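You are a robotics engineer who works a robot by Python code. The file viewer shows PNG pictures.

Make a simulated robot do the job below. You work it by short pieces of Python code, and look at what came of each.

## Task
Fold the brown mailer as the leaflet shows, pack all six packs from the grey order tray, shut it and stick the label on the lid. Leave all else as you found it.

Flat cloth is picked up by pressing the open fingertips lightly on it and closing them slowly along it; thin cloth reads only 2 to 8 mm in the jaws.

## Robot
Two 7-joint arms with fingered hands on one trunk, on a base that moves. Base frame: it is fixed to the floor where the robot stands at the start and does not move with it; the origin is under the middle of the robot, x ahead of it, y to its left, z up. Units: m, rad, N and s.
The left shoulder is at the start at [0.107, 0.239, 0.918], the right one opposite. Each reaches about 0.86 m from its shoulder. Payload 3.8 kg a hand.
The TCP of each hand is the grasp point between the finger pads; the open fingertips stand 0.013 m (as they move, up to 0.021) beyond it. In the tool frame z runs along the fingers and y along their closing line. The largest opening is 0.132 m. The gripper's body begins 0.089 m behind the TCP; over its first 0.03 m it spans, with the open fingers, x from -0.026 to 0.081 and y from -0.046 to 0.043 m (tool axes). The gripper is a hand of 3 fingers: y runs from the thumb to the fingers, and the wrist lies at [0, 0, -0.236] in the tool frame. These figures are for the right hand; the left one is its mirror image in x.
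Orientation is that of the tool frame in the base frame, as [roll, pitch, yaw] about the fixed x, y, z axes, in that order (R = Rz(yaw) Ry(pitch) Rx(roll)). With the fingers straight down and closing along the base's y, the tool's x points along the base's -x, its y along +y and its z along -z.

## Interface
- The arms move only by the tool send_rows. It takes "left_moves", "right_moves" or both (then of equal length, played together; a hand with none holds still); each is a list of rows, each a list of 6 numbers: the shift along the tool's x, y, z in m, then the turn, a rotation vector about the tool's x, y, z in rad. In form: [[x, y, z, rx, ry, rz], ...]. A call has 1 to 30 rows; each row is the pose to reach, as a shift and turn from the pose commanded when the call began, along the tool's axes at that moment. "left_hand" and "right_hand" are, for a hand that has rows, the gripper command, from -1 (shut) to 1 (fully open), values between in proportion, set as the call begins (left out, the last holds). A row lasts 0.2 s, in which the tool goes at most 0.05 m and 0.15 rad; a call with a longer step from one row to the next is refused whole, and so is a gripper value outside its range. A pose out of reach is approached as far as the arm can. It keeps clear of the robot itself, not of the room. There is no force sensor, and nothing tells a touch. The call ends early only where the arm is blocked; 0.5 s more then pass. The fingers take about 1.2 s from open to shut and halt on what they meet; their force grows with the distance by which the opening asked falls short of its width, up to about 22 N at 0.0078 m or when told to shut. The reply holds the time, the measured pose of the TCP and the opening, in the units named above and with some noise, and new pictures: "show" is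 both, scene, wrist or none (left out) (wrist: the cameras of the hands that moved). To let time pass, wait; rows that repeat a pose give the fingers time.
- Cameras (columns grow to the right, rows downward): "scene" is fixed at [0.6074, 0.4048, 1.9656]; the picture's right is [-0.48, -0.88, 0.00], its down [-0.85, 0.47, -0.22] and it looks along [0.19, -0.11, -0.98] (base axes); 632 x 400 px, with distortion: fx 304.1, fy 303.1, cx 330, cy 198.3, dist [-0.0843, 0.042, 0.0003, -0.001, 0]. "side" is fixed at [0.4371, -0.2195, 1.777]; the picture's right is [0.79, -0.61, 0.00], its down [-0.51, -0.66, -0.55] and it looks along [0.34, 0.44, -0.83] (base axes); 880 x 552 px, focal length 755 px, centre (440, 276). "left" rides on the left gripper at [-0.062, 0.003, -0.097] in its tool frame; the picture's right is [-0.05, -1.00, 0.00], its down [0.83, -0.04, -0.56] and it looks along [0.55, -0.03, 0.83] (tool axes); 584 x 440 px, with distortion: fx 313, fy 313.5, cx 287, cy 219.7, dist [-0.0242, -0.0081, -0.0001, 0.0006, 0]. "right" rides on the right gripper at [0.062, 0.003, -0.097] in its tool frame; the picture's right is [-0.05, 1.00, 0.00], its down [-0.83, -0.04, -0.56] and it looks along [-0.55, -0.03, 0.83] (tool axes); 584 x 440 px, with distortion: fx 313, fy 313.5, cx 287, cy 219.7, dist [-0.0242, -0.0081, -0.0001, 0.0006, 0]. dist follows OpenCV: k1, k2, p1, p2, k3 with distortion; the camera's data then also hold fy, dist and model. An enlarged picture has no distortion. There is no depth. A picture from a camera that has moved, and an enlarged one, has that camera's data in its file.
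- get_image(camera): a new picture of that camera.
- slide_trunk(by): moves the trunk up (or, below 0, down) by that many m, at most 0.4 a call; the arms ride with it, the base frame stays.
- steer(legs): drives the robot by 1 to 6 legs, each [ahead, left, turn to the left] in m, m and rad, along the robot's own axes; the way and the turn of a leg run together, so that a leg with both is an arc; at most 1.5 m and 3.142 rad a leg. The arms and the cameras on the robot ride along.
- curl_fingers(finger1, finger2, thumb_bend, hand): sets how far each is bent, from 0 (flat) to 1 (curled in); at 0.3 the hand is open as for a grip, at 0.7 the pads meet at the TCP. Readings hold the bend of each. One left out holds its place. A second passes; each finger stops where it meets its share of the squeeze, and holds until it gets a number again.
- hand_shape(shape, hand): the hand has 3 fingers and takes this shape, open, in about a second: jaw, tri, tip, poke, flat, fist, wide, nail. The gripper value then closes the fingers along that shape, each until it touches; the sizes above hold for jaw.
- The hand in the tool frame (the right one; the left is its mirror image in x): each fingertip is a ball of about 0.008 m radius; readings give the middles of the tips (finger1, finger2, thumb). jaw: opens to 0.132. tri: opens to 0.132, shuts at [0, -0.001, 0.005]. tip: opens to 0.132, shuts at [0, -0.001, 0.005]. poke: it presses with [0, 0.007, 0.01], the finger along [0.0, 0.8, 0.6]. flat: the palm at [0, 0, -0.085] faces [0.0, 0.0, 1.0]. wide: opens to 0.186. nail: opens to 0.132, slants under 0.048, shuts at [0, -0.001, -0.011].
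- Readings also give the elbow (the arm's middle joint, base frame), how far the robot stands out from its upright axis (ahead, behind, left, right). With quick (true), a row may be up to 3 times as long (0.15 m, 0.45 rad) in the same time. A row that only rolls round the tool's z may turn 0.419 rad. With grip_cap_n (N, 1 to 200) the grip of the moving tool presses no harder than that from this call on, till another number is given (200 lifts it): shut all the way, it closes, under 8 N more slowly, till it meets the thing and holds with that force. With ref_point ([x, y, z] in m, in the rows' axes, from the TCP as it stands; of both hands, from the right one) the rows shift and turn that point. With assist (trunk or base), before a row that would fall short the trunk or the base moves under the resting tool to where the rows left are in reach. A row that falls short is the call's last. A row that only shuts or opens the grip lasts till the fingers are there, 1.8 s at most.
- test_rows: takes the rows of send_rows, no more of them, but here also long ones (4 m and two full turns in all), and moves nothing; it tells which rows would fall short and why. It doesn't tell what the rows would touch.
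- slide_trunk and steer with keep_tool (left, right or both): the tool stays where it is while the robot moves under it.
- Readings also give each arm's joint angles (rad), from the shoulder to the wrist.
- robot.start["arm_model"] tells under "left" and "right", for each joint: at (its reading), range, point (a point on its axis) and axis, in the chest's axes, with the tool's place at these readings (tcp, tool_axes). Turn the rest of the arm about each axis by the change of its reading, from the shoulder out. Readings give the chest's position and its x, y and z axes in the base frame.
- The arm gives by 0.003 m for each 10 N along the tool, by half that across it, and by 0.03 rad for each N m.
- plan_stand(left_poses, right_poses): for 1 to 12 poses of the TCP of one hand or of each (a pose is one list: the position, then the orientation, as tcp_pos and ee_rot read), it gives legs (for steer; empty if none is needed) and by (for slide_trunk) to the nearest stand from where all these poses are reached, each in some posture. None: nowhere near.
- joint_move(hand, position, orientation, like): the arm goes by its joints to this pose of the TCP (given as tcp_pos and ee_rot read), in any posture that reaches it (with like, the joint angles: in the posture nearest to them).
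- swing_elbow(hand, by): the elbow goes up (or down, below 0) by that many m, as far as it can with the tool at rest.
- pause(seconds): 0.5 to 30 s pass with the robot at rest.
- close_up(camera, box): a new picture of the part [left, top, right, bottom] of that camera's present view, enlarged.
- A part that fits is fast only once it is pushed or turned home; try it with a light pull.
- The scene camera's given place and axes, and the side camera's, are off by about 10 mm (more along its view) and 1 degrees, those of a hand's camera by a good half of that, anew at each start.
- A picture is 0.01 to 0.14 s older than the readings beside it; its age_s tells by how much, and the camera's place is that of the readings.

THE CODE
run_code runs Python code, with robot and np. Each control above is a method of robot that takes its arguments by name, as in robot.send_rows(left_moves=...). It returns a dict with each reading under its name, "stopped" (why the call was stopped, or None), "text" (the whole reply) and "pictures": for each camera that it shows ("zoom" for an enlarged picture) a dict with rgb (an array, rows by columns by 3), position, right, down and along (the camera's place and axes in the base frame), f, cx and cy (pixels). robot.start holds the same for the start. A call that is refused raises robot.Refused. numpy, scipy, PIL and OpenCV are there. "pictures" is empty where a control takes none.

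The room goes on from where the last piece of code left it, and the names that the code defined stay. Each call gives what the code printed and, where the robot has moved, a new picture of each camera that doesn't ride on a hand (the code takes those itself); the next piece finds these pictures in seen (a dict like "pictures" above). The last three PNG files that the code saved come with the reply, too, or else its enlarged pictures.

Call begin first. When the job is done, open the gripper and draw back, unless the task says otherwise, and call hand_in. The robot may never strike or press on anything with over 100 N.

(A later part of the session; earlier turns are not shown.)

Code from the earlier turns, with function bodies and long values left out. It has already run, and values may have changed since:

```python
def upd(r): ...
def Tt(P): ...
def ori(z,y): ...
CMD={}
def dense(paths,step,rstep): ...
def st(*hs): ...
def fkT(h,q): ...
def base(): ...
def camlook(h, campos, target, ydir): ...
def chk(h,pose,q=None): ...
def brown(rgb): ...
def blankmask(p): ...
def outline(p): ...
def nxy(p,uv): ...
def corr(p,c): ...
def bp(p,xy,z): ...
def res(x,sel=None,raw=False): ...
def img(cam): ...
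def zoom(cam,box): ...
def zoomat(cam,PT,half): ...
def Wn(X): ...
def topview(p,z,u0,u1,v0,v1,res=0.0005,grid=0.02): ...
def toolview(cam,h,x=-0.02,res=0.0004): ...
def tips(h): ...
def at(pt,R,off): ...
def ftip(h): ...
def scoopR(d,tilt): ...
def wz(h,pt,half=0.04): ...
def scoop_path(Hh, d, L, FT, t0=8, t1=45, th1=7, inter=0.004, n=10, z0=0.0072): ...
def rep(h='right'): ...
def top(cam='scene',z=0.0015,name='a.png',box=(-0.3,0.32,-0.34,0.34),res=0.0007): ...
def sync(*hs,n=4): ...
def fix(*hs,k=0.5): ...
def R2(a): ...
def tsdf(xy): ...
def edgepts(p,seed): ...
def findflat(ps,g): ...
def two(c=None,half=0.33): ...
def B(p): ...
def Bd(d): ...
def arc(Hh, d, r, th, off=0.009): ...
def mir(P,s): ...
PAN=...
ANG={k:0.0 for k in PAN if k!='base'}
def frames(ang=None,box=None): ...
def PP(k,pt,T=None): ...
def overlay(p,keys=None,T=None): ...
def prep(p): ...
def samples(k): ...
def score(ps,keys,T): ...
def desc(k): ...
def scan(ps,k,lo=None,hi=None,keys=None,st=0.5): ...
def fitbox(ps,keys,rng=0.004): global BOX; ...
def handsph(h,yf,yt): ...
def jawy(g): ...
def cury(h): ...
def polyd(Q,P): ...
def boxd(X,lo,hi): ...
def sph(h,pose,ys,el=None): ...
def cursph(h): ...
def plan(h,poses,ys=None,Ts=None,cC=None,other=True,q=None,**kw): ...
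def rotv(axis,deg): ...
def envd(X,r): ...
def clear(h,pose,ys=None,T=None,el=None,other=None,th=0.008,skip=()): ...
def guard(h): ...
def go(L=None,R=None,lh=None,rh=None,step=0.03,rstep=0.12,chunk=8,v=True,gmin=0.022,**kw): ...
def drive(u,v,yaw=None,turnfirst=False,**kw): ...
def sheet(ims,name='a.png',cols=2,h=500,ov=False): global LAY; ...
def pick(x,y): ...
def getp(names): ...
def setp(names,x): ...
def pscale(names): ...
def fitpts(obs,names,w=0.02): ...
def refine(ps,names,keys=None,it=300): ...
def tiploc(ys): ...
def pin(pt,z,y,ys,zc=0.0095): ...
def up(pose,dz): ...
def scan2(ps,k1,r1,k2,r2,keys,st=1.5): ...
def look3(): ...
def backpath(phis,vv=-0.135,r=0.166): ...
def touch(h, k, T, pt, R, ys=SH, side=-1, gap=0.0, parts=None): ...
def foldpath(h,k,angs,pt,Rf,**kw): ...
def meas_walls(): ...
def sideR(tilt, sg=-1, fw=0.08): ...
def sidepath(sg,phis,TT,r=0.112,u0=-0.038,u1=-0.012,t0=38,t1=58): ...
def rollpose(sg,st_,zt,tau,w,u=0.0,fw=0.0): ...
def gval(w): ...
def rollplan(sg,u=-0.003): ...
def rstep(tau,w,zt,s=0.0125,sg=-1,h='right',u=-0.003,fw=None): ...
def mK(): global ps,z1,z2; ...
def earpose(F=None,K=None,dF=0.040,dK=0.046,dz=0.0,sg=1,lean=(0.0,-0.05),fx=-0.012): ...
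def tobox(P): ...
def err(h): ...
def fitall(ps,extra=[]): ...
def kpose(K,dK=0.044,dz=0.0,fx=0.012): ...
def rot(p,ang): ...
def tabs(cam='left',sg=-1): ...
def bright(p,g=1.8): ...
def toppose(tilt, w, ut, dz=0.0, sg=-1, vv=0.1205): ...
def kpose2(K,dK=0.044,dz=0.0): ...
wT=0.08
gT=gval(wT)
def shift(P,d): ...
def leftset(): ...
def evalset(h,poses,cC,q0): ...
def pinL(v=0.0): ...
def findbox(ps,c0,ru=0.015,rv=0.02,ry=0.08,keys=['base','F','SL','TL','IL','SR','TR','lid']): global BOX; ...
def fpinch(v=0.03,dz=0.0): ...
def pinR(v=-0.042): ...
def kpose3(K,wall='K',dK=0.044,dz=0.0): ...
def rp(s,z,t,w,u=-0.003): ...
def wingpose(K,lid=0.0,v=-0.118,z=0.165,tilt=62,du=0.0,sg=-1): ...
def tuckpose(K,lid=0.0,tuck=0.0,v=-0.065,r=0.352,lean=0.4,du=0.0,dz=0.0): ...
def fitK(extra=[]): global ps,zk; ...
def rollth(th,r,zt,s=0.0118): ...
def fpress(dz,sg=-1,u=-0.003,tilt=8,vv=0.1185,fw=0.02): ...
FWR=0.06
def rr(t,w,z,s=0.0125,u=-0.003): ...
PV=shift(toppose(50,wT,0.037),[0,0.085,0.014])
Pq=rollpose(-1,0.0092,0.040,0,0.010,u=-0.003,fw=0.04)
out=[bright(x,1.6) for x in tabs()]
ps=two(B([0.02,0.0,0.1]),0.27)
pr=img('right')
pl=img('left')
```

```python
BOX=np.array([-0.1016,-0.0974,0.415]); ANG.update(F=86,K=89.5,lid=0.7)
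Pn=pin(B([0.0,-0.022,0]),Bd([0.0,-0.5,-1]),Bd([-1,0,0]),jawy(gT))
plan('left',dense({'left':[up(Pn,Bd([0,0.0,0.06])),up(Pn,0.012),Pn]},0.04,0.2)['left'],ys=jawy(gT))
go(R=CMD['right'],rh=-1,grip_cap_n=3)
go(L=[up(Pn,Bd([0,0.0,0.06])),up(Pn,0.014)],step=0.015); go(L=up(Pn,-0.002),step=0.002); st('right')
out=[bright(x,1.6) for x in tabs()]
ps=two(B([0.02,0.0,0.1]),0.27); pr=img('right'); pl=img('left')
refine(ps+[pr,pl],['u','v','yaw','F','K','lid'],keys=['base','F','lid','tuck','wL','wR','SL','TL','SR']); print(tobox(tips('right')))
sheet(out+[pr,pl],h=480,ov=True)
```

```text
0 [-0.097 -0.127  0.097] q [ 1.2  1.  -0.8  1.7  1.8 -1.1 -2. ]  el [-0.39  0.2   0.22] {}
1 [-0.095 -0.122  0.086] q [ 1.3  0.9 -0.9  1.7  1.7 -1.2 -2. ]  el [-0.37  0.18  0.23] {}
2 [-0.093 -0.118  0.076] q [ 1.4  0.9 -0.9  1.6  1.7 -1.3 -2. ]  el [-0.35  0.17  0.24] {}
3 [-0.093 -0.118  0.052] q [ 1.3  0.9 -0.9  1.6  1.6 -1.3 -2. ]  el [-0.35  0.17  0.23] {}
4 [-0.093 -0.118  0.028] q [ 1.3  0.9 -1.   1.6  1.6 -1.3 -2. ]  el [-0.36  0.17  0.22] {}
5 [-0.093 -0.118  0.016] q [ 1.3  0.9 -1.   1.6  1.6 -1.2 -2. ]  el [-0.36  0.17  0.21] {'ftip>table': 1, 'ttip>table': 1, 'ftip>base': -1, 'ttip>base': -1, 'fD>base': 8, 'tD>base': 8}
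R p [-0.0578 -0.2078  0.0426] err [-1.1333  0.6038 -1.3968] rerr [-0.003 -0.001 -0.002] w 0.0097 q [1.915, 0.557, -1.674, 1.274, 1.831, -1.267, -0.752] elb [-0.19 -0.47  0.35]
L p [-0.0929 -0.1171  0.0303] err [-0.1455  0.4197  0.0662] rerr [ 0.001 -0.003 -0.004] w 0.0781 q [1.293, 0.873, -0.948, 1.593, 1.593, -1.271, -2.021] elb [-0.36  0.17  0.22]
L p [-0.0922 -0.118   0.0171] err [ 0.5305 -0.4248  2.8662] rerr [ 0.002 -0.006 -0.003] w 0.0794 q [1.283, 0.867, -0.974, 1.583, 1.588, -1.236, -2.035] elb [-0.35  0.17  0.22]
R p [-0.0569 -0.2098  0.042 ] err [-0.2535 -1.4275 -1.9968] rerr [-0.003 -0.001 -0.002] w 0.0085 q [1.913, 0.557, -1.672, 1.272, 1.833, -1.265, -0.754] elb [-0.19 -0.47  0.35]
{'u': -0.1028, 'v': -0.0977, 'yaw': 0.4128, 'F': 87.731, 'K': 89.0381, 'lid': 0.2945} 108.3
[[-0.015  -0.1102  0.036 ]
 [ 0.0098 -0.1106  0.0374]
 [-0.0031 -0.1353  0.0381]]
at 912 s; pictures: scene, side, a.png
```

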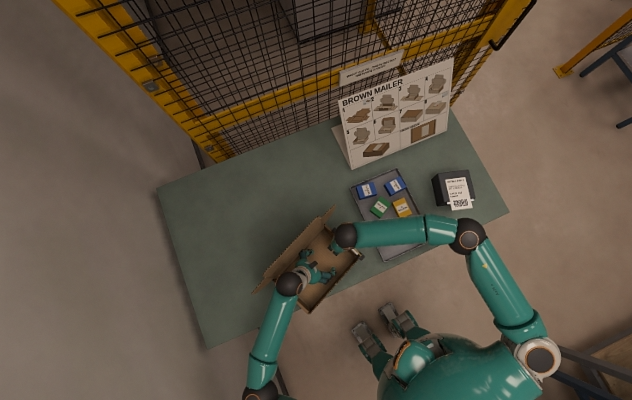

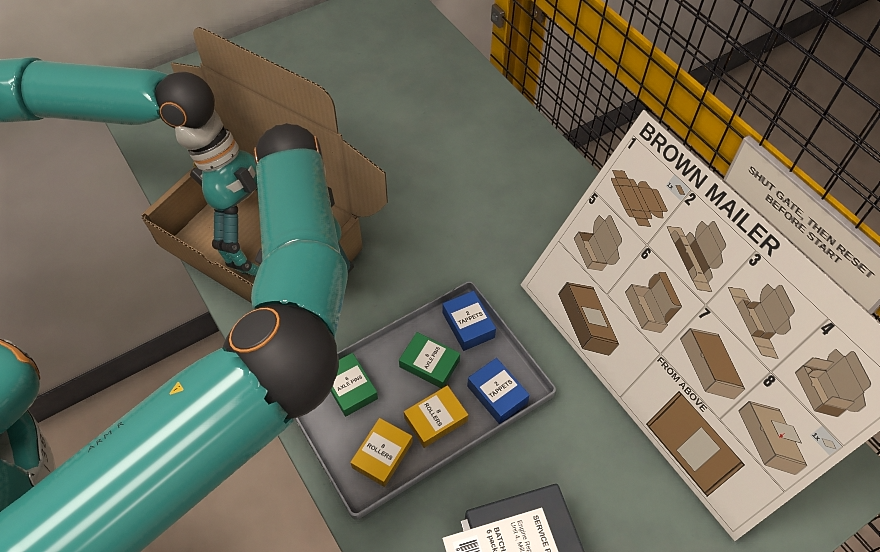

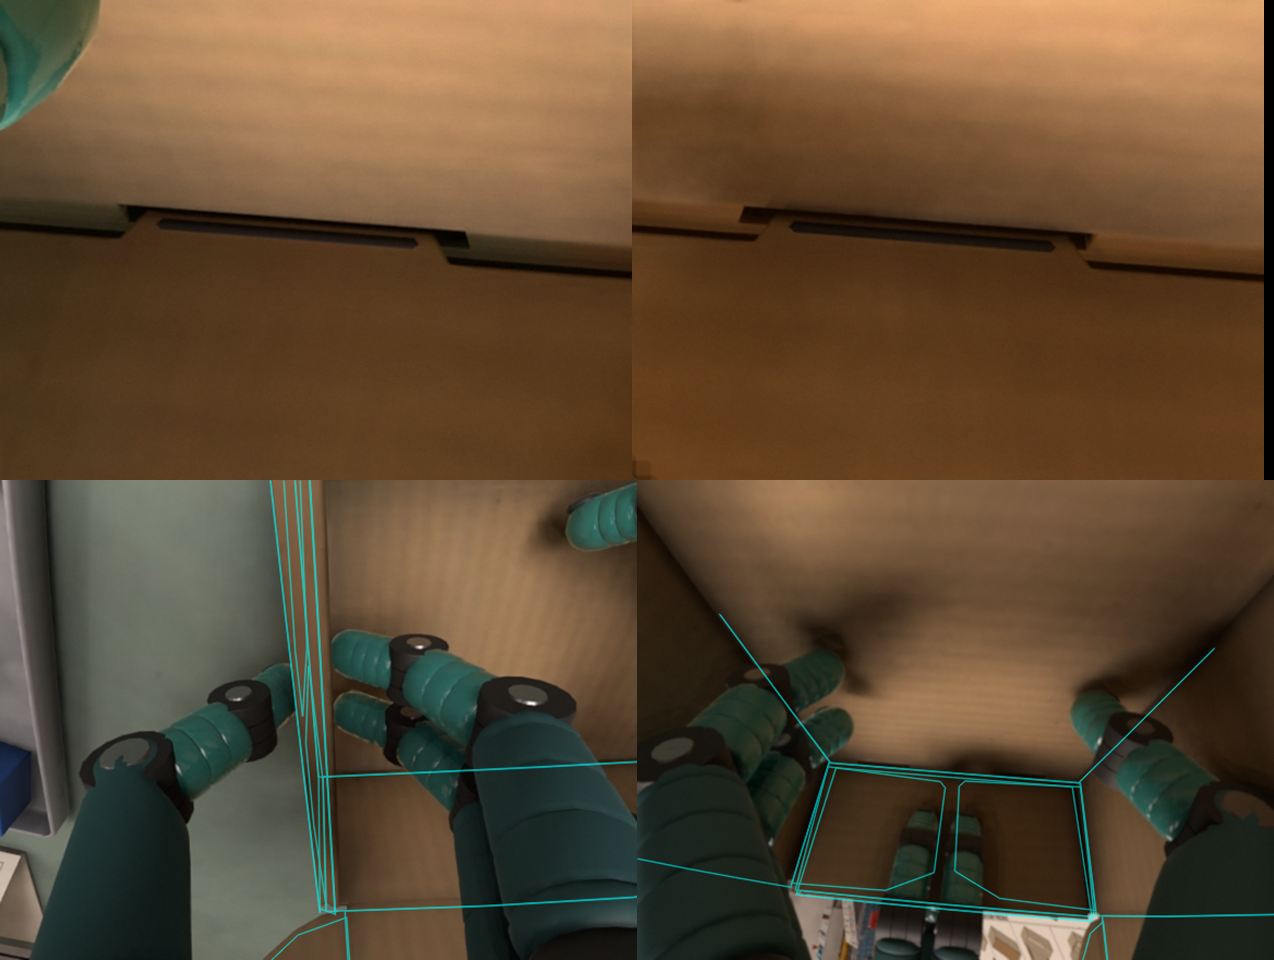

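```python
go(R=CMD['right'],rh=-1,grip_cap_n=6); upd(robot.pause(seconds=0.5))
out=[bright(x,1.6) for x in tabs()]
PT=toppose(66,wT,0.039,vv=0.1205)
go(L=[up(Pn,0.012),up(Pn,Bd([0,0.0,0.07])),shift(PT,[0,0.075,0.013])],step=0.015)
plan('left',[shift(PT,[0,0.03,0.007]),shift(PT,[0,0.0,0.005]),PT],ys=jawy(gT))
go(L=[shift(PT,[0,0.03,0.007]),shift(PT,[0,0.0,0.005])],step=0.008)
Rp=CMD['right']
for dz,dr in ((0.0,-0.001),(-0.004,-0.003),(-0.008,-0.004),(-0.012,-0.004)):
    go(L=up(PT,dz),R=up(Rp,dr),step=0.0015); print(tobox(tips('left'))[[0,2]].round(4).tolist())
sheet(out+[img('right'),img('left')],h=480)
```

```text
R p [-0.0571 -0.2092  0.0414] err [-0.5136 -0.7475 -2.5968] rerr [-0.003 -0.001 -0.002] w 0.0092 q [1.913, 0.557, -1.674, 1.271, 1.831, -1.265, -0.754] elb [-0.19 -0.47  0.35]
L p [-0.0945 -0.1378  0.1046] err [ 0.2096  1.967  -1.2201] rerr [ 0.001  0.002 -0.004] w 0.0803 q [0.913, 0.918, -0.585, 1.721, 1.927, -0.881, -2.297] elb [-0.43  0.2   0.15]
0 [-0.077 -0.181  0.1  ] q [ 1.   0.8 -0.7  1.7  1.8 -0.8 -2.2]  el [-0.4   0.18  0.15] {'ttip>other': 4, 'tD>other': 4}
1 [-0.065 -0.208  0.098] q [ 1.   0.8 -0.7  1.6  1.8 -0.8 -2.2]  el [-0.38  0.16  0.15] {'ttip>SR': 7, 'ftip>TR': 5, 'ttip>TR': 5, 'ftip>IR': 5, 'ttip>IR': 5, 'ftip>other': 7, 'fM>other': -4, 'fD>other': -4}
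2 [-0.065 -0.208  0.093] q [ 1.   0.8 -0.7  1.6  1.8 -0.8 -2.2]  el [-0.39  0.16  0.14] {'ftip>eFR': 7, 'ttip>eKR': 7, 'ftip>SR': 5, 'ttip>SR': 2, 'ftip>TR': 0, 'ttip>TR': 0, 'fD>TR': 7, 'tD>TR': 5, 'ftip>IR': 0, 'ttip>IR': 0, 'fD>IR': 7, 'tD>IR': 5, 'fM>other': 0, 'fD>other': 1}
L p [-0.0662 -0.2067  0.0962] err [-1.5858  1.7644 -1.6201] rerr [-0.     0.003 -0.002] w 0.0803 q [1.035, 0.768, -0.705, 1.639, 1.798, -0.806, -2.199] elb [-0.38  0.16  0.14]
L p [-0.0642 -0.2082  0.0912] err [ 0.4461  0.3356 -1.6201] rerr [-0.002 -0.001 -0.006] w 0.0808 q [1.03, 0.763, -0.707, 1.635, 1.794, -0.805, -2.208] elb [-0.39  0.15  0.14]
R p [-0.0557 -0.2086  0.0415] err [ 0.946  -0.2187 -1.4968] rerr [-0.004  0.001 -0.001] w 0.009 q [1.913, 0.559, -1.672, 1.272, 1.831, -1.267, -0.754] elb [-0.19 -0.48  0.35]
[[-0.0571, -0.1165, 0.0838], [0.0394, -0.1206, 0.0832]]
L p [-0.0658 -0.2073  0.0909] err [-1.2348  1.1928  2.0799] rerr [-0.003 -0.006 -0.004] w 0.0804 q [1.025, 0.761, -0.705, 1.637, 1.794, -0.801, -2.215] elb [-0.39  0.16  0.14]
R p [-0.0559 -0.2086  0.0412] err [ 0.7468 -0.236   0.2032] rerr [-0.004 -0.001 -0.001] w 0.009 q [1.911, 0.557, -1.672, 1.272, 1.831, -1.267, -0.754] elb [-0.19 -0.48  0.35]
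[[-0.0583, -0.1151, 0.0833], [0.0383, -0.1191, 0.0832]]
L p [-0.065  -0.2089  0.0889] err [-0.3897 -0.44    4.0799] rerr [-0.007 -0.011 -0.003] w 0.0807 q [1.019, 0.754, -0.702, 1.628, 1.796, -0.799, -2.229] elb [-0.39  0.16  0.14]
R p [-0.0575 -0.209   0.0407] err [-0.8298 -0.5743  0.7032] rerr [-0.004 -0.001 -0.001] w 0.0092 q [1.908, 0.557, -1.672, 1.271, 1.827, -1.265, -0.756] elb [-0.19 -0.47  0.35]
[[-0.0607, -0.1172, 0.0815], [0.038, -0.1225, 0.0817]]
L p [-0.065  -0.209   0.0885] err [-0.381  -0.5396  7.6799] rerr [-0.01  -0.01  -0.005] w 0.0801 q [1.018, 0.752, -0.7, 1.625, 1.799, -0.801, -2.236] elb [-0.38  0.16  0.14]
R p [-0.0577 -0.209   0.0407] err [-1.0291 -0.5917  0.7032] rerr [-0.004 -0.001 -0.001] w 0.0092 q [1.909, 0.557, -1.672, 1.271, 1.829, -1.265, -0.754] elb [-0.19 -0.47  0.35]
[[-0.0608, -0.1172, 0.0812], [0.0373, -0.1215, 0.0814]]
at 923 s; pictures: scene, side, a.png
```

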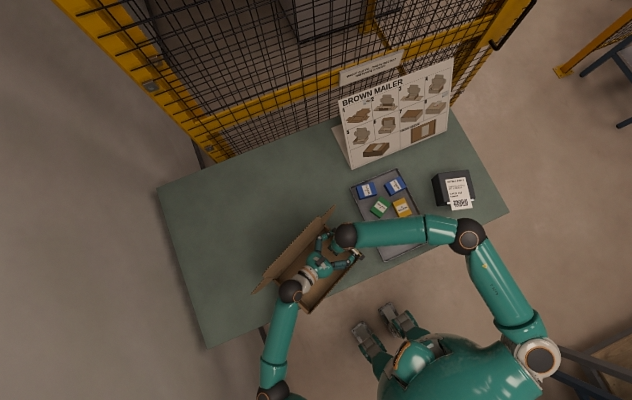

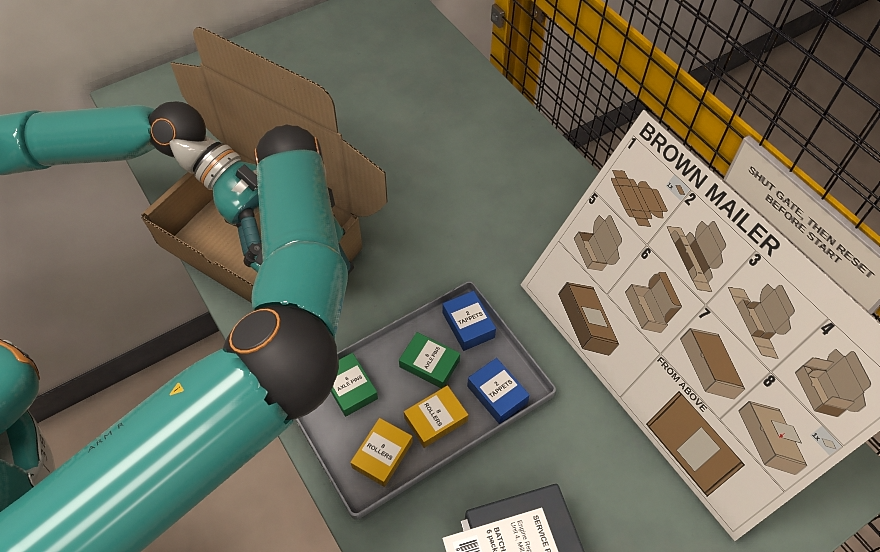

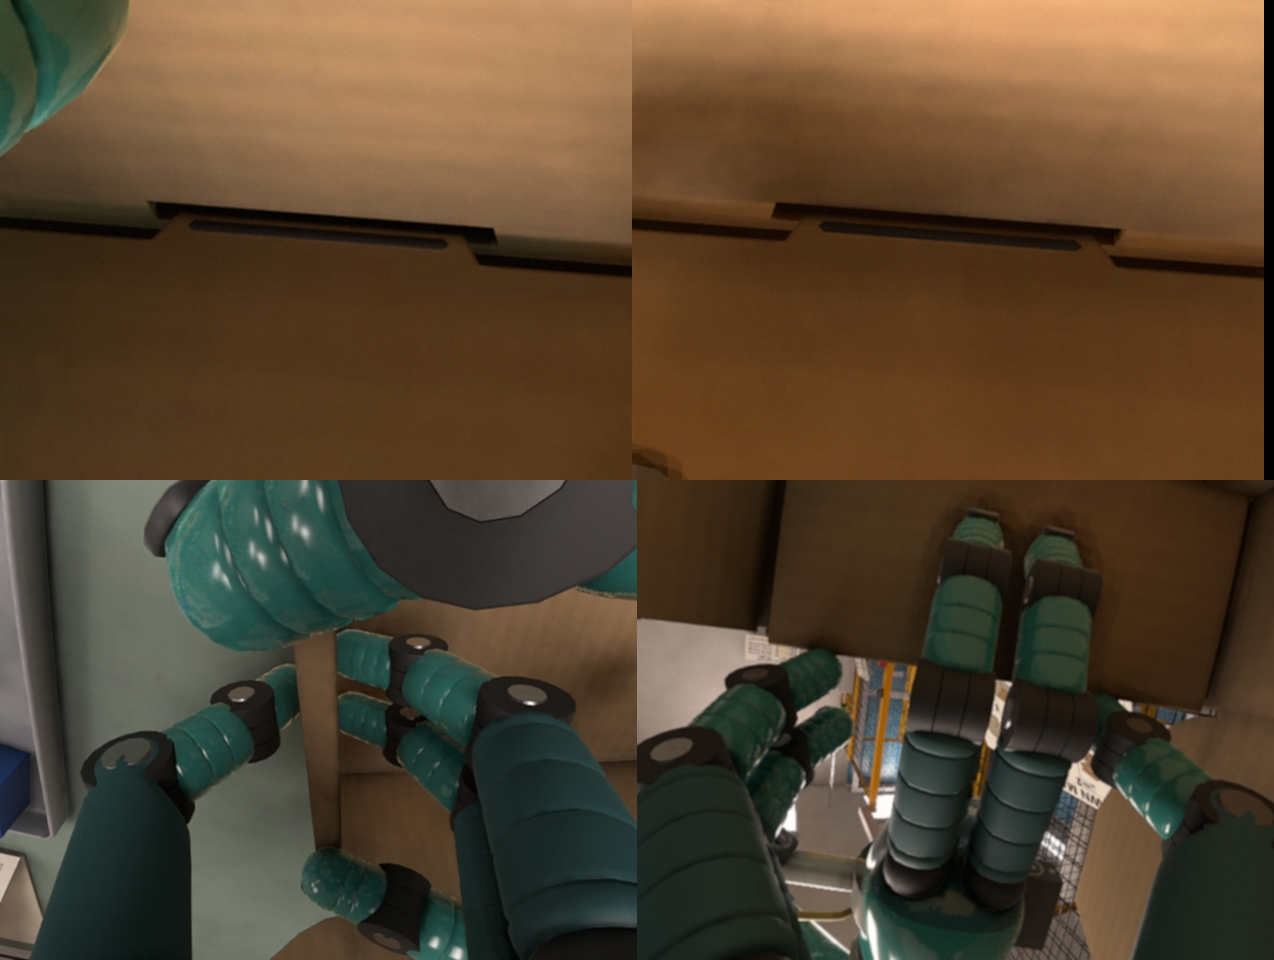

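```python
go(R=CMD['right'],rh=gval(0.032),grip_cap_n=200); upd(robot.pause(seconds=1.0))
go(L=up(PT,0.006),step=0.003); go(L=PV,step=0.015)
out=[bright(x,1.6) for x in tabs()]
go(R=up(CMD['right'],0.06),step=0.015)
go(R=[fpress(0.012),fpress(0.003)],step=0.01)
for dz in(-0.005,-0.011): go(R=fpress(dz),step=0.0015)
upd(robot.pause(seconds=2.0)); out+=[bright(x,1.6) for x in tabs()]
go(R=fpress(0.014),step=0.003); upd(robot.pause(seconds=1.0))
out+=[bright(x,1.6) for x in tabs()]
sheet(out,h=440)
```

```text
R p [-0.0565 -0.2092  0.0393] err [ 0.0928 -0.795  -0.6968] rerr [-0.004 -0.001  0.002] w 0.0332 q [1.906, 0.555, -1.672, 1.265, 1.827, -1.265, -0.757] elb [-0.19 -0.47  0.35]
L p [-0.0655 -0.2098  0.0985] err [-0.9179 -1.2891 -0.3201] rerr [ 0.     0.003 -0.003] w 0.0798 q [1.047, 0.775, -0.717, 1.644, 1.803, -0.798, -2.192] elb [-0.38  0.16  0.15]
L p [-0.0983 -0.1318  0.1087] err [ 0.8246 -0.0955  1.699 ] rerr [ 0.004  0.003 -0.001] w 0.0798 q [1.126, 0.988, -0.724, 1.744, 1.801, -1.042, -2.07] elb [-0.4   0.2   0.21]
R p [-0.0572 -0.2075  0.0983] err [-0.5617  0.9548 -1.6968] rerr [-0.004 -0.002 -0.001] w 0.0332 q [1.998, 0.588, -1.646, 1.267, 1.899, -1.347, -0.775] elb [-0.2  -0.48  0.38]
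R p [-0.0473 -0.2291  0.0911] err [1.0076 0.7871 0.9898] rerr [-0.002 -0.005 -0.004] w 0.0332 q [1.911, 0.693, -1.585, 1.29, 1.943, -1.299, -0.874] elb [-0.19 -0.51  0.37]
R p [-0.0488 -0.2285  0.0844] err [-0.5476  1.3541  2.2898] rerr [ 0.002 -0.003 -0.002] w 0.0333 q [1.897, 0.691, -1.581, 1.286, 1.939, -1.288, -0.88] elb [-0.19 -0.51  0.36]
R p [-0.049  -0.2281  0.0841] err [-0.6819  1.7439  7.9898] rerr [ 0.011 -0.001 -0.002] w 0.0329 q [1.892, 0.693, -1.578, 1.288, 1.939, -1.285, -0.883] elb [-0.19 -0.52  0.36]
R p [-0.0482 -0.2286  0.0999] err [ 0.0589  1.3066 -1.2102] rerr [ 0.001 -0.004 -0.001] w 0.0326 q [1.922, 0.698, -1.583, 1.285, 1.957, -1.309, -0.881] elb [-0.19 -0.51  0.37]
at 942 s; pictures: scene, side, a.png
```

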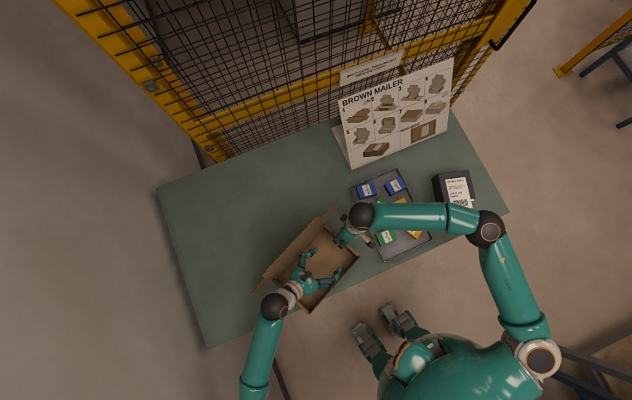

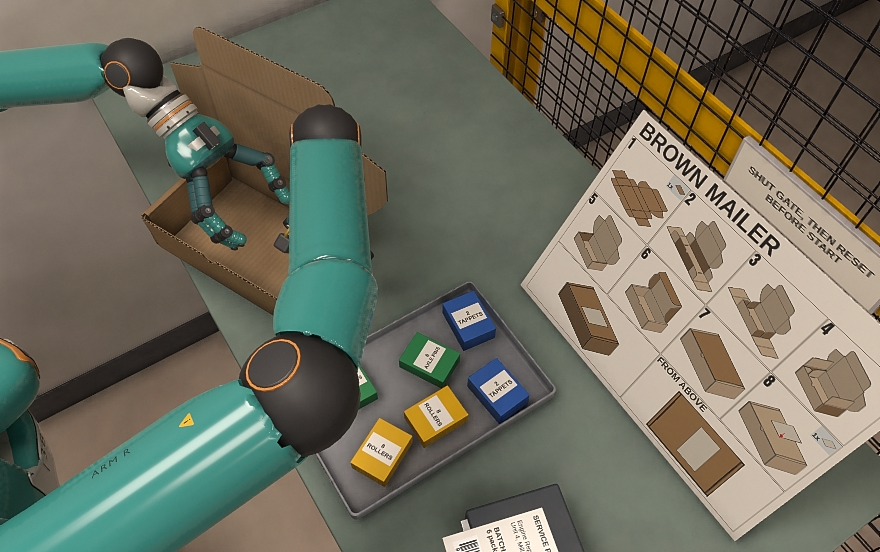

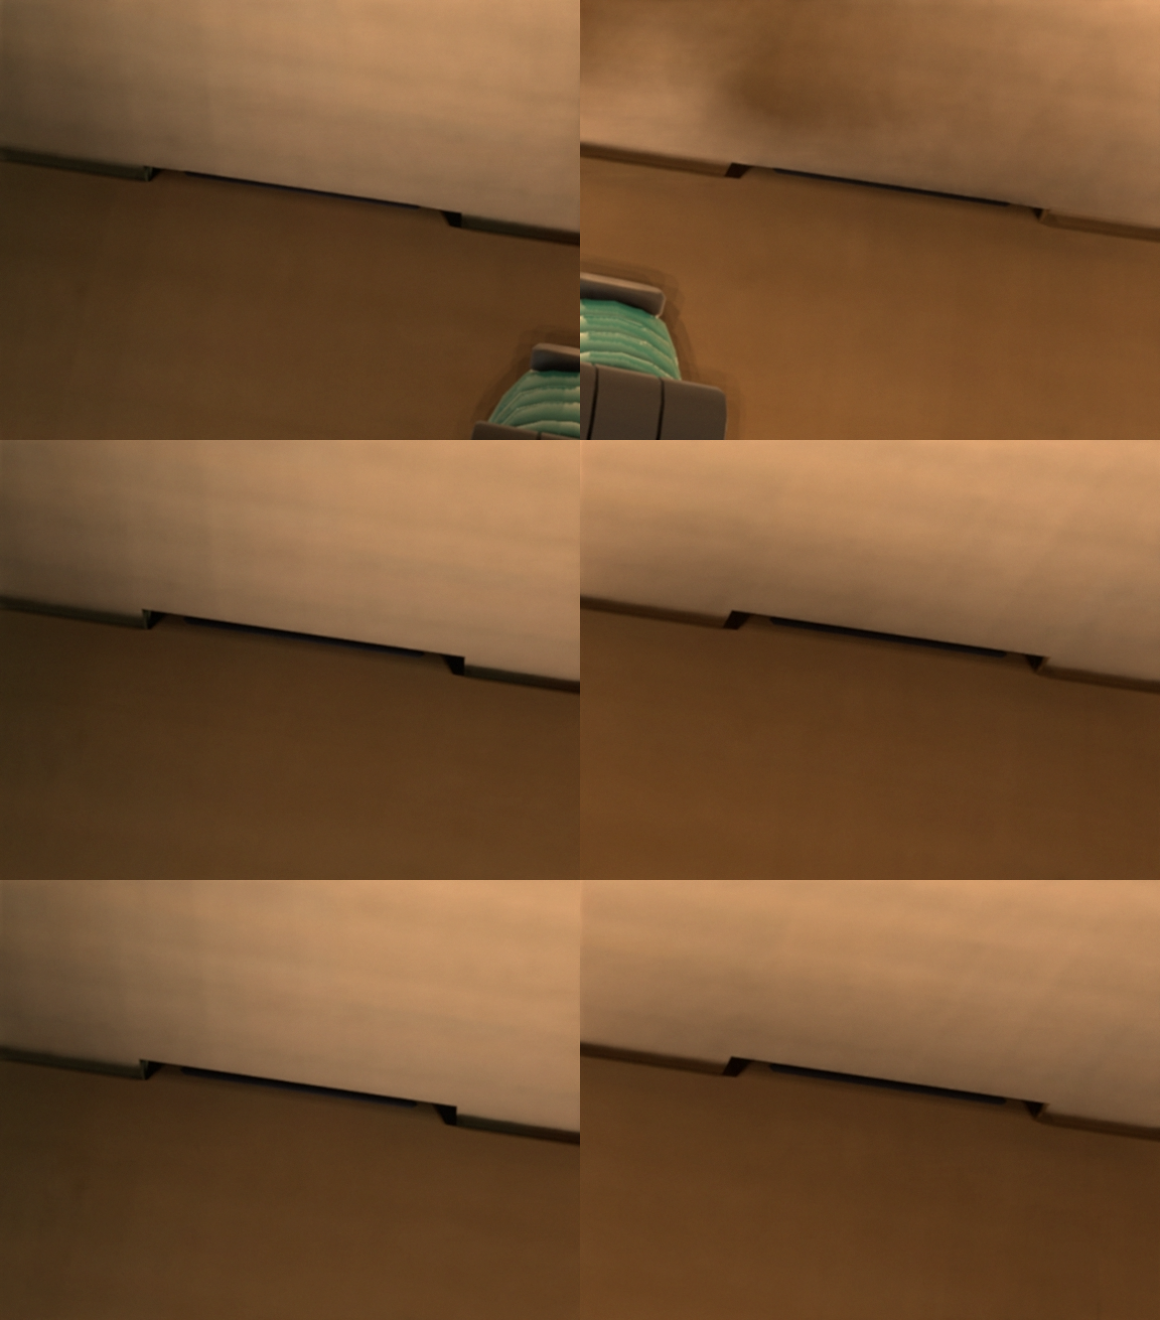

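```python
Rpark=(np.array([-0.12,-0.36,0.22]),ori([0.15,0.2,-1],[-0.5,1,0]))
go(R=[up(CMD['right'],Bd([-0.02,-0.01,0.04])),Rpark])
Pv2=(B([-0.012,-0.0,0.15]),toppose(8,wT,0.037)[1])
plan('left',[Pv2],ys=jawy(gT)); go(L=[up(PV,0.04),Pv2])
pl=img('left'); cam=tobox(Tt(pl['position']))[0]; print(cam,np.degrees(np.arctan2(cam[2],cam[1]+0.117)))
out=[bright(x,1.5) for x in tabs()]
sheet(out+[pl,zoomat('side',B([0,0.117,0.0]),0.06)],h=440)
```

```text
R p [-0.1211 -0.3602  0.2196] err [-1.0616 -0.1813 -0.4   ] rerr [-0.004  0.    -0.004] w 0.0326 q [2.135, 1.295, -1.541, 1.958, 1.941, -1.312, -0.78] elb [-0.27 -0.68  0.45]
0 [-0.114 -0.102  0.15 ] q [ 1.6  0.9 -1.   1.6  1.7 -1.7 -1.8]  el [-0.32  0.14  0.32] {}
L p [-0.1137 -0.1021  0.1488] err [ 0.128   0.4172 -1.2   ] rerr [-0.     0.007  0.001] w 0.0798 q [1.653, 0.869, -1.037, 1.581, 1.684, -1.658, -1.813] elb [-0.33  0.14  0.32]
[-0.0163  0.0763  0.2383] 50.95663873675009
at 947 s; pictures: scene, side, a.png
```

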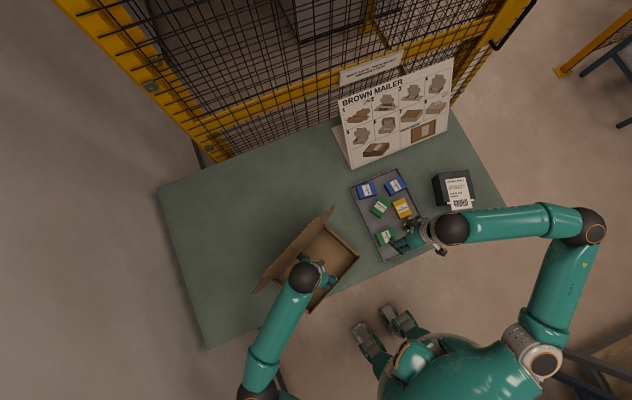

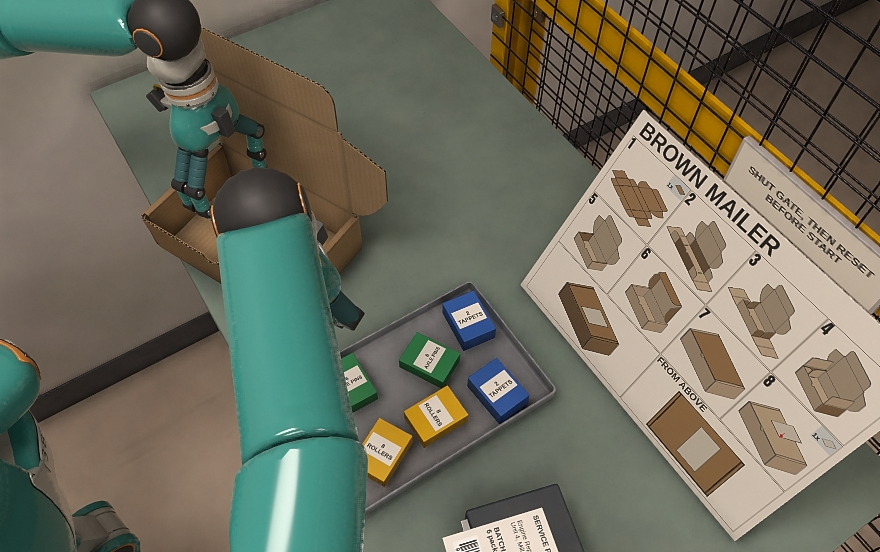

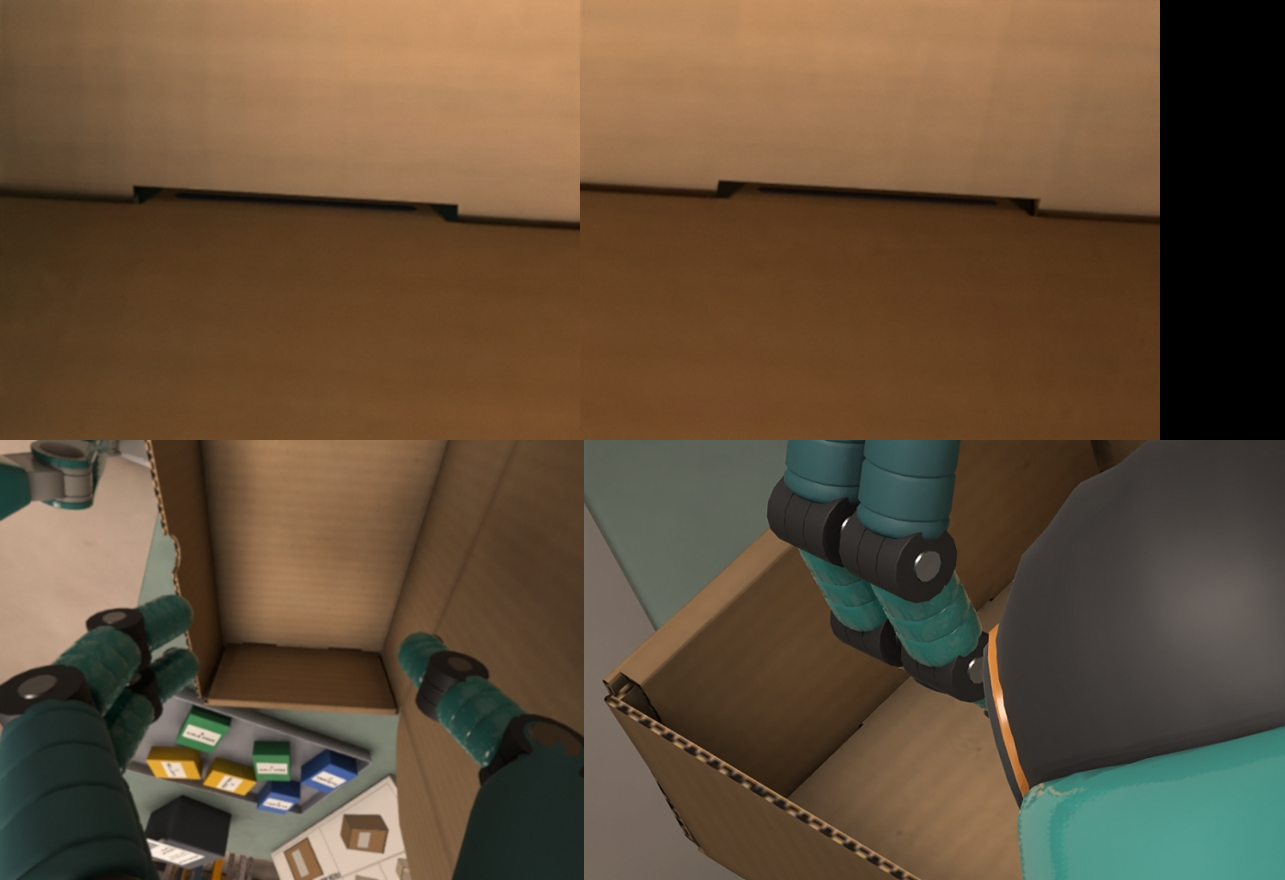

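```python
import inspect
r=robot.pause(seconds=30)
upd(r)
print(r['text'][:1500])
```

```text
t: 977.1
left_tcp_pos: [0.6169, 0.4325, 1.031]
left_ee_rot: [3.109, -0.137, -1.239]
left_width: 0.0798
left_shape: jaw
left_bend: [0.46, 0.46, 0.46]
left_fingertips: [[-0.0124, 0.0477, 0.0052], [0.0118, 0.0477, 0.0051], [0.0004, -0.0493, 0.0041]]
left_joint angles: [1.653, 0.869, -1.037, 1.581, 1.684, -1.658, -1.815]
left_elbow: [0.4272, 0.6899, 1.1956]
right_tcp_pos: [0.5868, 0.1757, 1.1017]
right_ee_rot: [3.037, 0.218, -2.768]
right_width: 0.0326
right_shape: jaw
right_bend: [0.6, 0.6, 0.6]
right_fingertips: [[0.0118, 0.0238, 0.0057], [-0.0121, 0.0239, 0.0053], [0.0003, -0.0246, 0.0039]]
right_joint angles: [2.133, 1.293, -1.543, 1.958, 1.941, -1.312, -0.78]
right_elbow: [0.4082, -0.1284, 1.3255]
trunk travel left (down, up): [-0.463, 0.019]
robot x, y, heading: [0.1276, 0.2922, 0.088]
stands out: [0.578, 0.28, 0.442, 0.516]
chest position: [0.1222, 0.2948, 1.168]
chest axes: [[0.9742, 0.0828, -0.2098], [-0.0847, 0.9964, 0.0], [0.2091, 0.0178, 0.9777]]
at 977 s; pictures: scene, side
```

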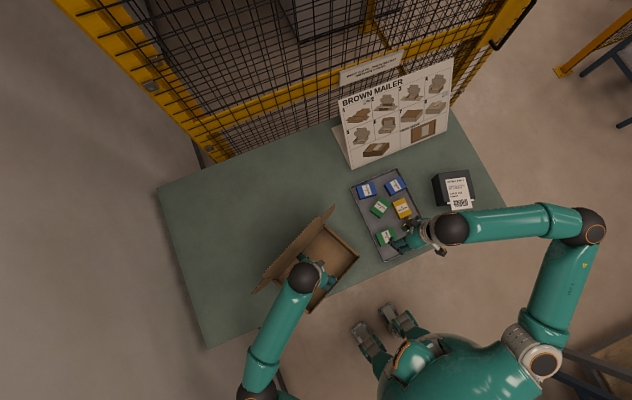

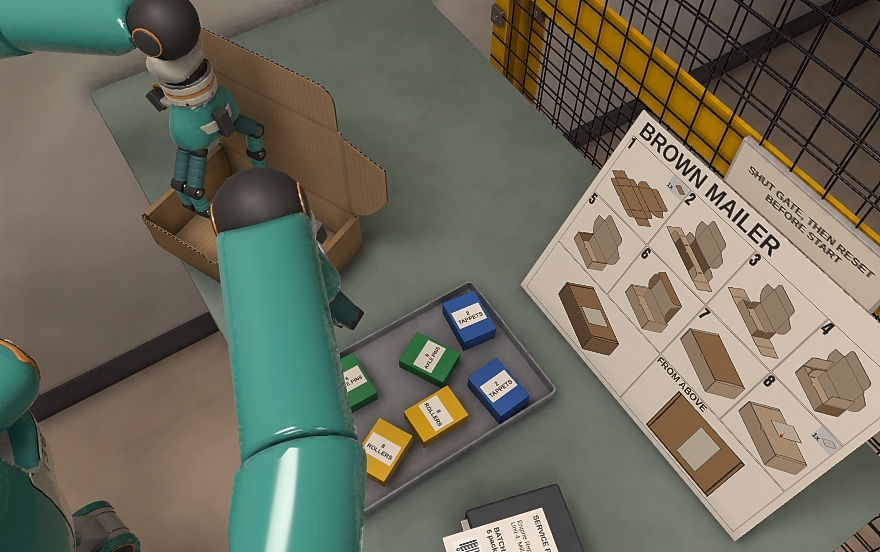

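```python
ANG.update(dict(SR=90,TR=88,IR=92,SL=90,TL=88,IL=92))
print(ANG,BOX)
x1=tabs('left',-1)
print(type(x1))
z=robot.close_up(camera='side',box=[540,160,870,520])
from PIL import Image
Image.fromarray(z['pictures']['zoom']['rgb']).save('b.png')
```

```text
{'F': 87.73102967734651, 'K': 89.03814483573157, 'lid': 0.29449869974197806, 'tuck': 0.9482996007805813, 'eFL': 91.0, 'eKL': 86.5, 'SL': 90, 'TL': 88, 'IL': 92, 'wL': 0.0, 'eFR': 88, 'eKR': 88, 'SR': 90, 'TR': 88, 'IR': 92, 'wR': 0} [-0.1028 -0.0977  0.4128]
<class 'list'>
at 977 s; pictures: b.png
```

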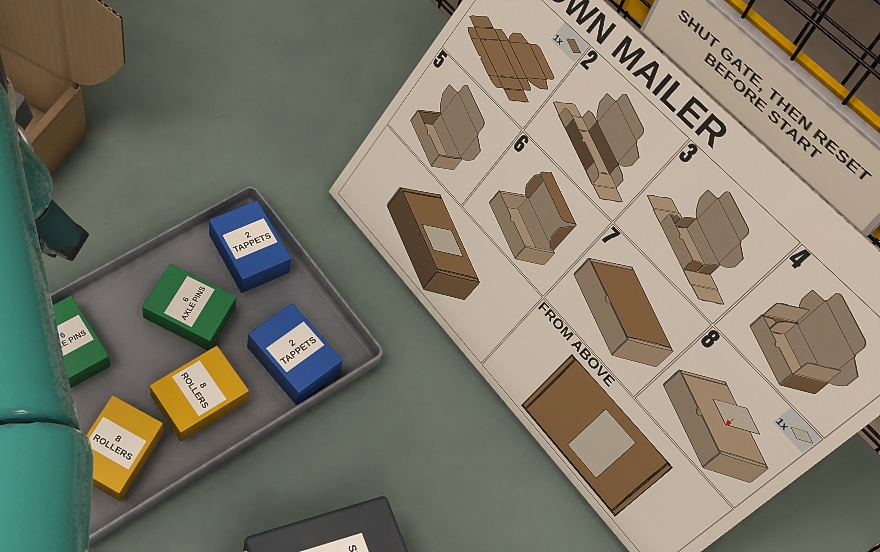

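```python
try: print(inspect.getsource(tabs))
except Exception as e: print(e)
import dis
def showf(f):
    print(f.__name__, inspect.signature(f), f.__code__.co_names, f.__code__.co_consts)
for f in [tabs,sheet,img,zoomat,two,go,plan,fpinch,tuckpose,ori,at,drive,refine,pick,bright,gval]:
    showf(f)
l=img('left'); rr=img('right')
sheet([l,rr],'a.png',cols=2,h=600)
```

```text
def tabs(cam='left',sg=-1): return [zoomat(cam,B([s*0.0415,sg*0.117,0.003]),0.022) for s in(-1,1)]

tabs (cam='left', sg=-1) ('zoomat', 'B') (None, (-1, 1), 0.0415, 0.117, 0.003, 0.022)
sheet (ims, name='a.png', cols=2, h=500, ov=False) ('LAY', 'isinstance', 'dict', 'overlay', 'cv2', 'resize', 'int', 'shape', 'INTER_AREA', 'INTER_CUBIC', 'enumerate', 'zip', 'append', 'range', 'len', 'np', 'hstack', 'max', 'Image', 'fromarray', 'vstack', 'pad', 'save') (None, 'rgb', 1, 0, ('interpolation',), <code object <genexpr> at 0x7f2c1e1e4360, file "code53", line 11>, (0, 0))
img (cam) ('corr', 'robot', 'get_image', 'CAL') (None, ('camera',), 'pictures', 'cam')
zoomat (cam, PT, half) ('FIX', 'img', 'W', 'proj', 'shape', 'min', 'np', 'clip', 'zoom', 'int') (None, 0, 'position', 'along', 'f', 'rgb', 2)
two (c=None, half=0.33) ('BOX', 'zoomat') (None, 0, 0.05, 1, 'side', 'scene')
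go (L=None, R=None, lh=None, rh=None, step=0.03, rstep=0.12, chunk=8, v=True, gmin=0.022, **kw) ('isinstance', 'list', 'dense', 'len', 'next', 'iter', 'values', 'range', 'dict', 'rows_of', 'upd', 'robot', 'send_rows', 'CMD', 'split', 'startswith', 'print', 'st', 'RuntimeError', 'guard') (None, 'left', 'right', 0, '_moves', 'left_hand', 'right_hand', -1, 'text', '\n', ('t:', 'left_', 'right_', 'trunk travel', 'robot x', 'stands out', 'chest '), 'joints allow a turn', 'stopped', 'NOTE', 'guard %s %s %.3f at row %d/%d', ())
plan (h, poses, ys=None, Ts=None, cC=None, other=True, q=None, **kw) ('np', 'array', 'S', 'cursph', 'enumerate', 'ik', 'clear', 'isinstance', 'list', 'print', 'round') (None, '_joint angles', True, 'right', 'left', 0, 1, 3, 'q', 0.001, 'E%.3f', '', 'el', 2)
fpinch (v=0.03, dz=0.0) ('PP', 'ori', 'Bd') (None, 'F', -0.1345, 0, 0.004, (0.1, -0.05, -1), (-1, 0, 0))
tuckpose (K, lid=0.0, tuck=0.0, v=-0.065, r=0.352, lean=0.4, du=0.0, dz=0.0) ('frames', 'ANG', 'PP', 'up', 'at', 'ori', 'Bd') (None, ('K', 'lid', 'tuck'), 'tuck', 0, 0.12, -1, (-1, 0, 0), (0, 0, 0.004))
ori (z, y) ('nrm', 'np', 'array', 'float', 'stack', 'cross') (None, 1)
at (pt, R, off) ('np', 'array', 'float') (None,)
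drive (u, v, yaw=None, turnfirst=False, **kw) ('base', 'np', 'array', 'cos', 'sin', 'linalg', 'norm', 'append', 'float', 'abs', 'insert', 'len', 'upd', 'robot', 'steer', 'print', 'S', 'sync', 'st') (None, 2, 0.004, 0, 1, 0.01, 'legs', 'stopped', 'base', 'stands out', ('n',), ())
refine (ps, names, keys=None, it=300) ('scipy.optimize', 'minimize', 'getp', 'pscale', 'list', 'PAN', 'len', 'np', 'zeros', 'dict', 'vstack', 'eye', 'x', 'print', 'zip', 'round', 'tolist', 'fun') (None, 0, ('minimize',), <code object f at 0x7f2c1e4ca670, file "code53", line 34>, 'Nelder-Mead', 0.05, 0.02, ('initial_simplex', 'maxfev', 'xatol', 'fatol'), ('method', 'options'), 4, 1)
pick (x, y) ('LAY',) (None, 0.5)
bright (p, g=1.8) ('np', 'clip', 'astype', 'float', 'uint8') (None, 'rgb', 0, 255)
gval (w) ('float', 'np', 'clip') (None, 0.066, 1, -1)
at 977 s; pictures: a.png
```

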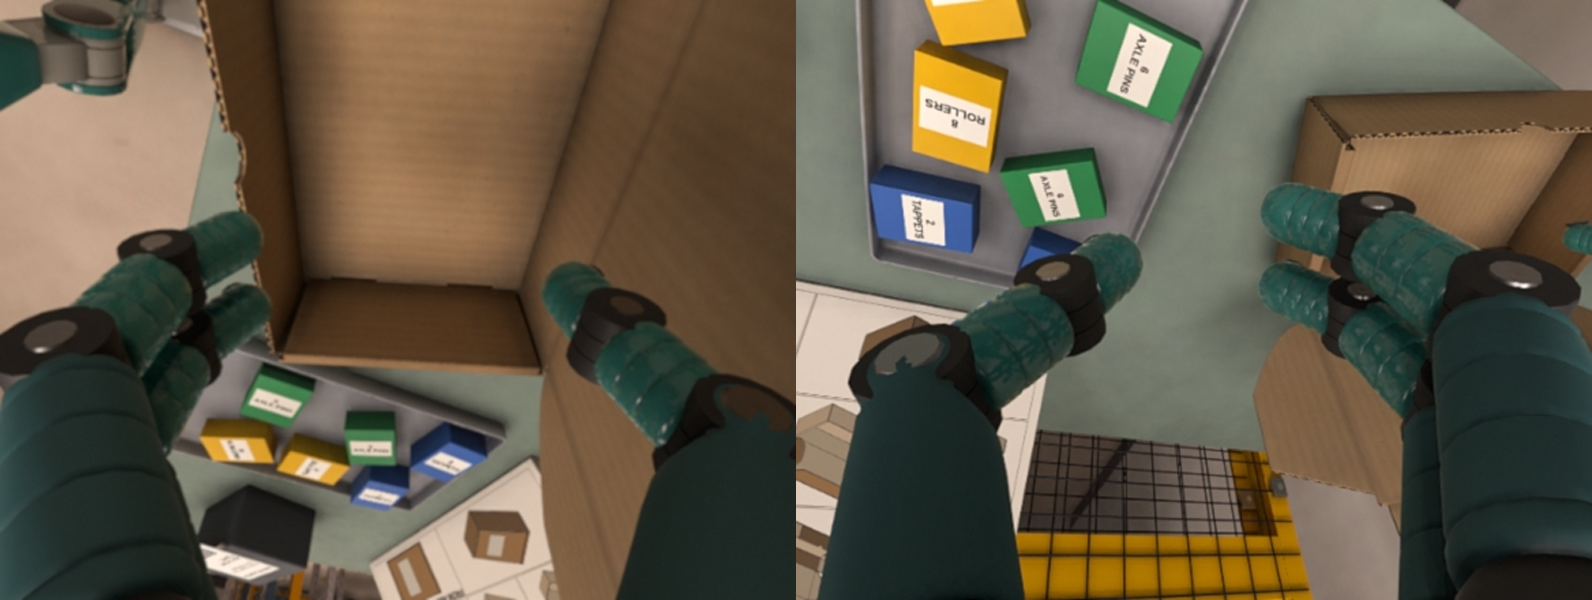

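```python
sheet([bright(p) for p in tabs('left',-1)],'a.png',cols=2,h=500)
```

```text
at 977 s; pictures: a.png
```

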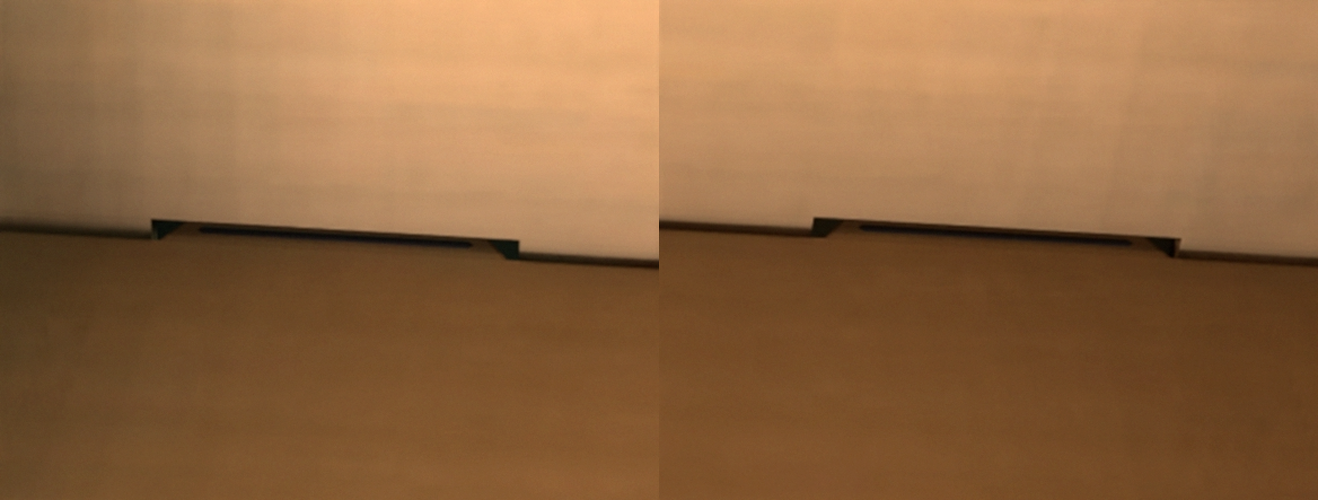

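```python
ps=two()+[img('left'),img('right')]
refine(ps,['u','v','yaw','F','K','lid'],keys=['base','F','lid','tuck','wL','wR','SL','TL','SR','TR'])
sheet(ps,'a.png',cols=2,h=500,ov=True)
for k in ['lid','tuck','wL','wR','F']: print(k,PAN[k])
```

```text
{'u': -0.1021, 'v': -0.0966, 'yaw': 0.4187, 'F': 87.03, 'K': 89.0624, 'lid': 0.2897} 140.5
lid ('K', (0.1515, 0), (1, 0), [(0.1515, 0.1145), (0.304, 0.1145), (0.304, -0.1145), (0.1515, -0.1145)])
tuck ('lid', (0.304, 0), (1, 0), [(0.304, 0.11), (0.352, 0.11), (0.365, 0.105), (0.371, 0.092), (0.371, -0.092), (0.365, -0.105), (0.352, -0.11), (0.304, -0.11)])
wL ('lid', (0, 0.114), (0, 1), [(0.154, 0.114), (0.16, 0.133), (0.175, 0.15), (0.218, 0.1775), (0.275, 0.1775), (0.297, 0.114)])
wR ('lid', (0, -0.114), (0, -1), [(0.154, -0.114), (0.16, -0.133), (0.175, -0.15), (0.218, -0.1775), (0.275, -0.1775), (0.297, -0.114)])
F ('base', (-0.0785, 0), (-1, 0), [(-0.0785, 0.122), (-0.151, 0.122), (-0.151, 0.011), (-0.141, 0), (-0.151, -0.011), (-0.151, -0.122), (-0.0785, -0.122)])
at 977 s; pictures: a.png
```

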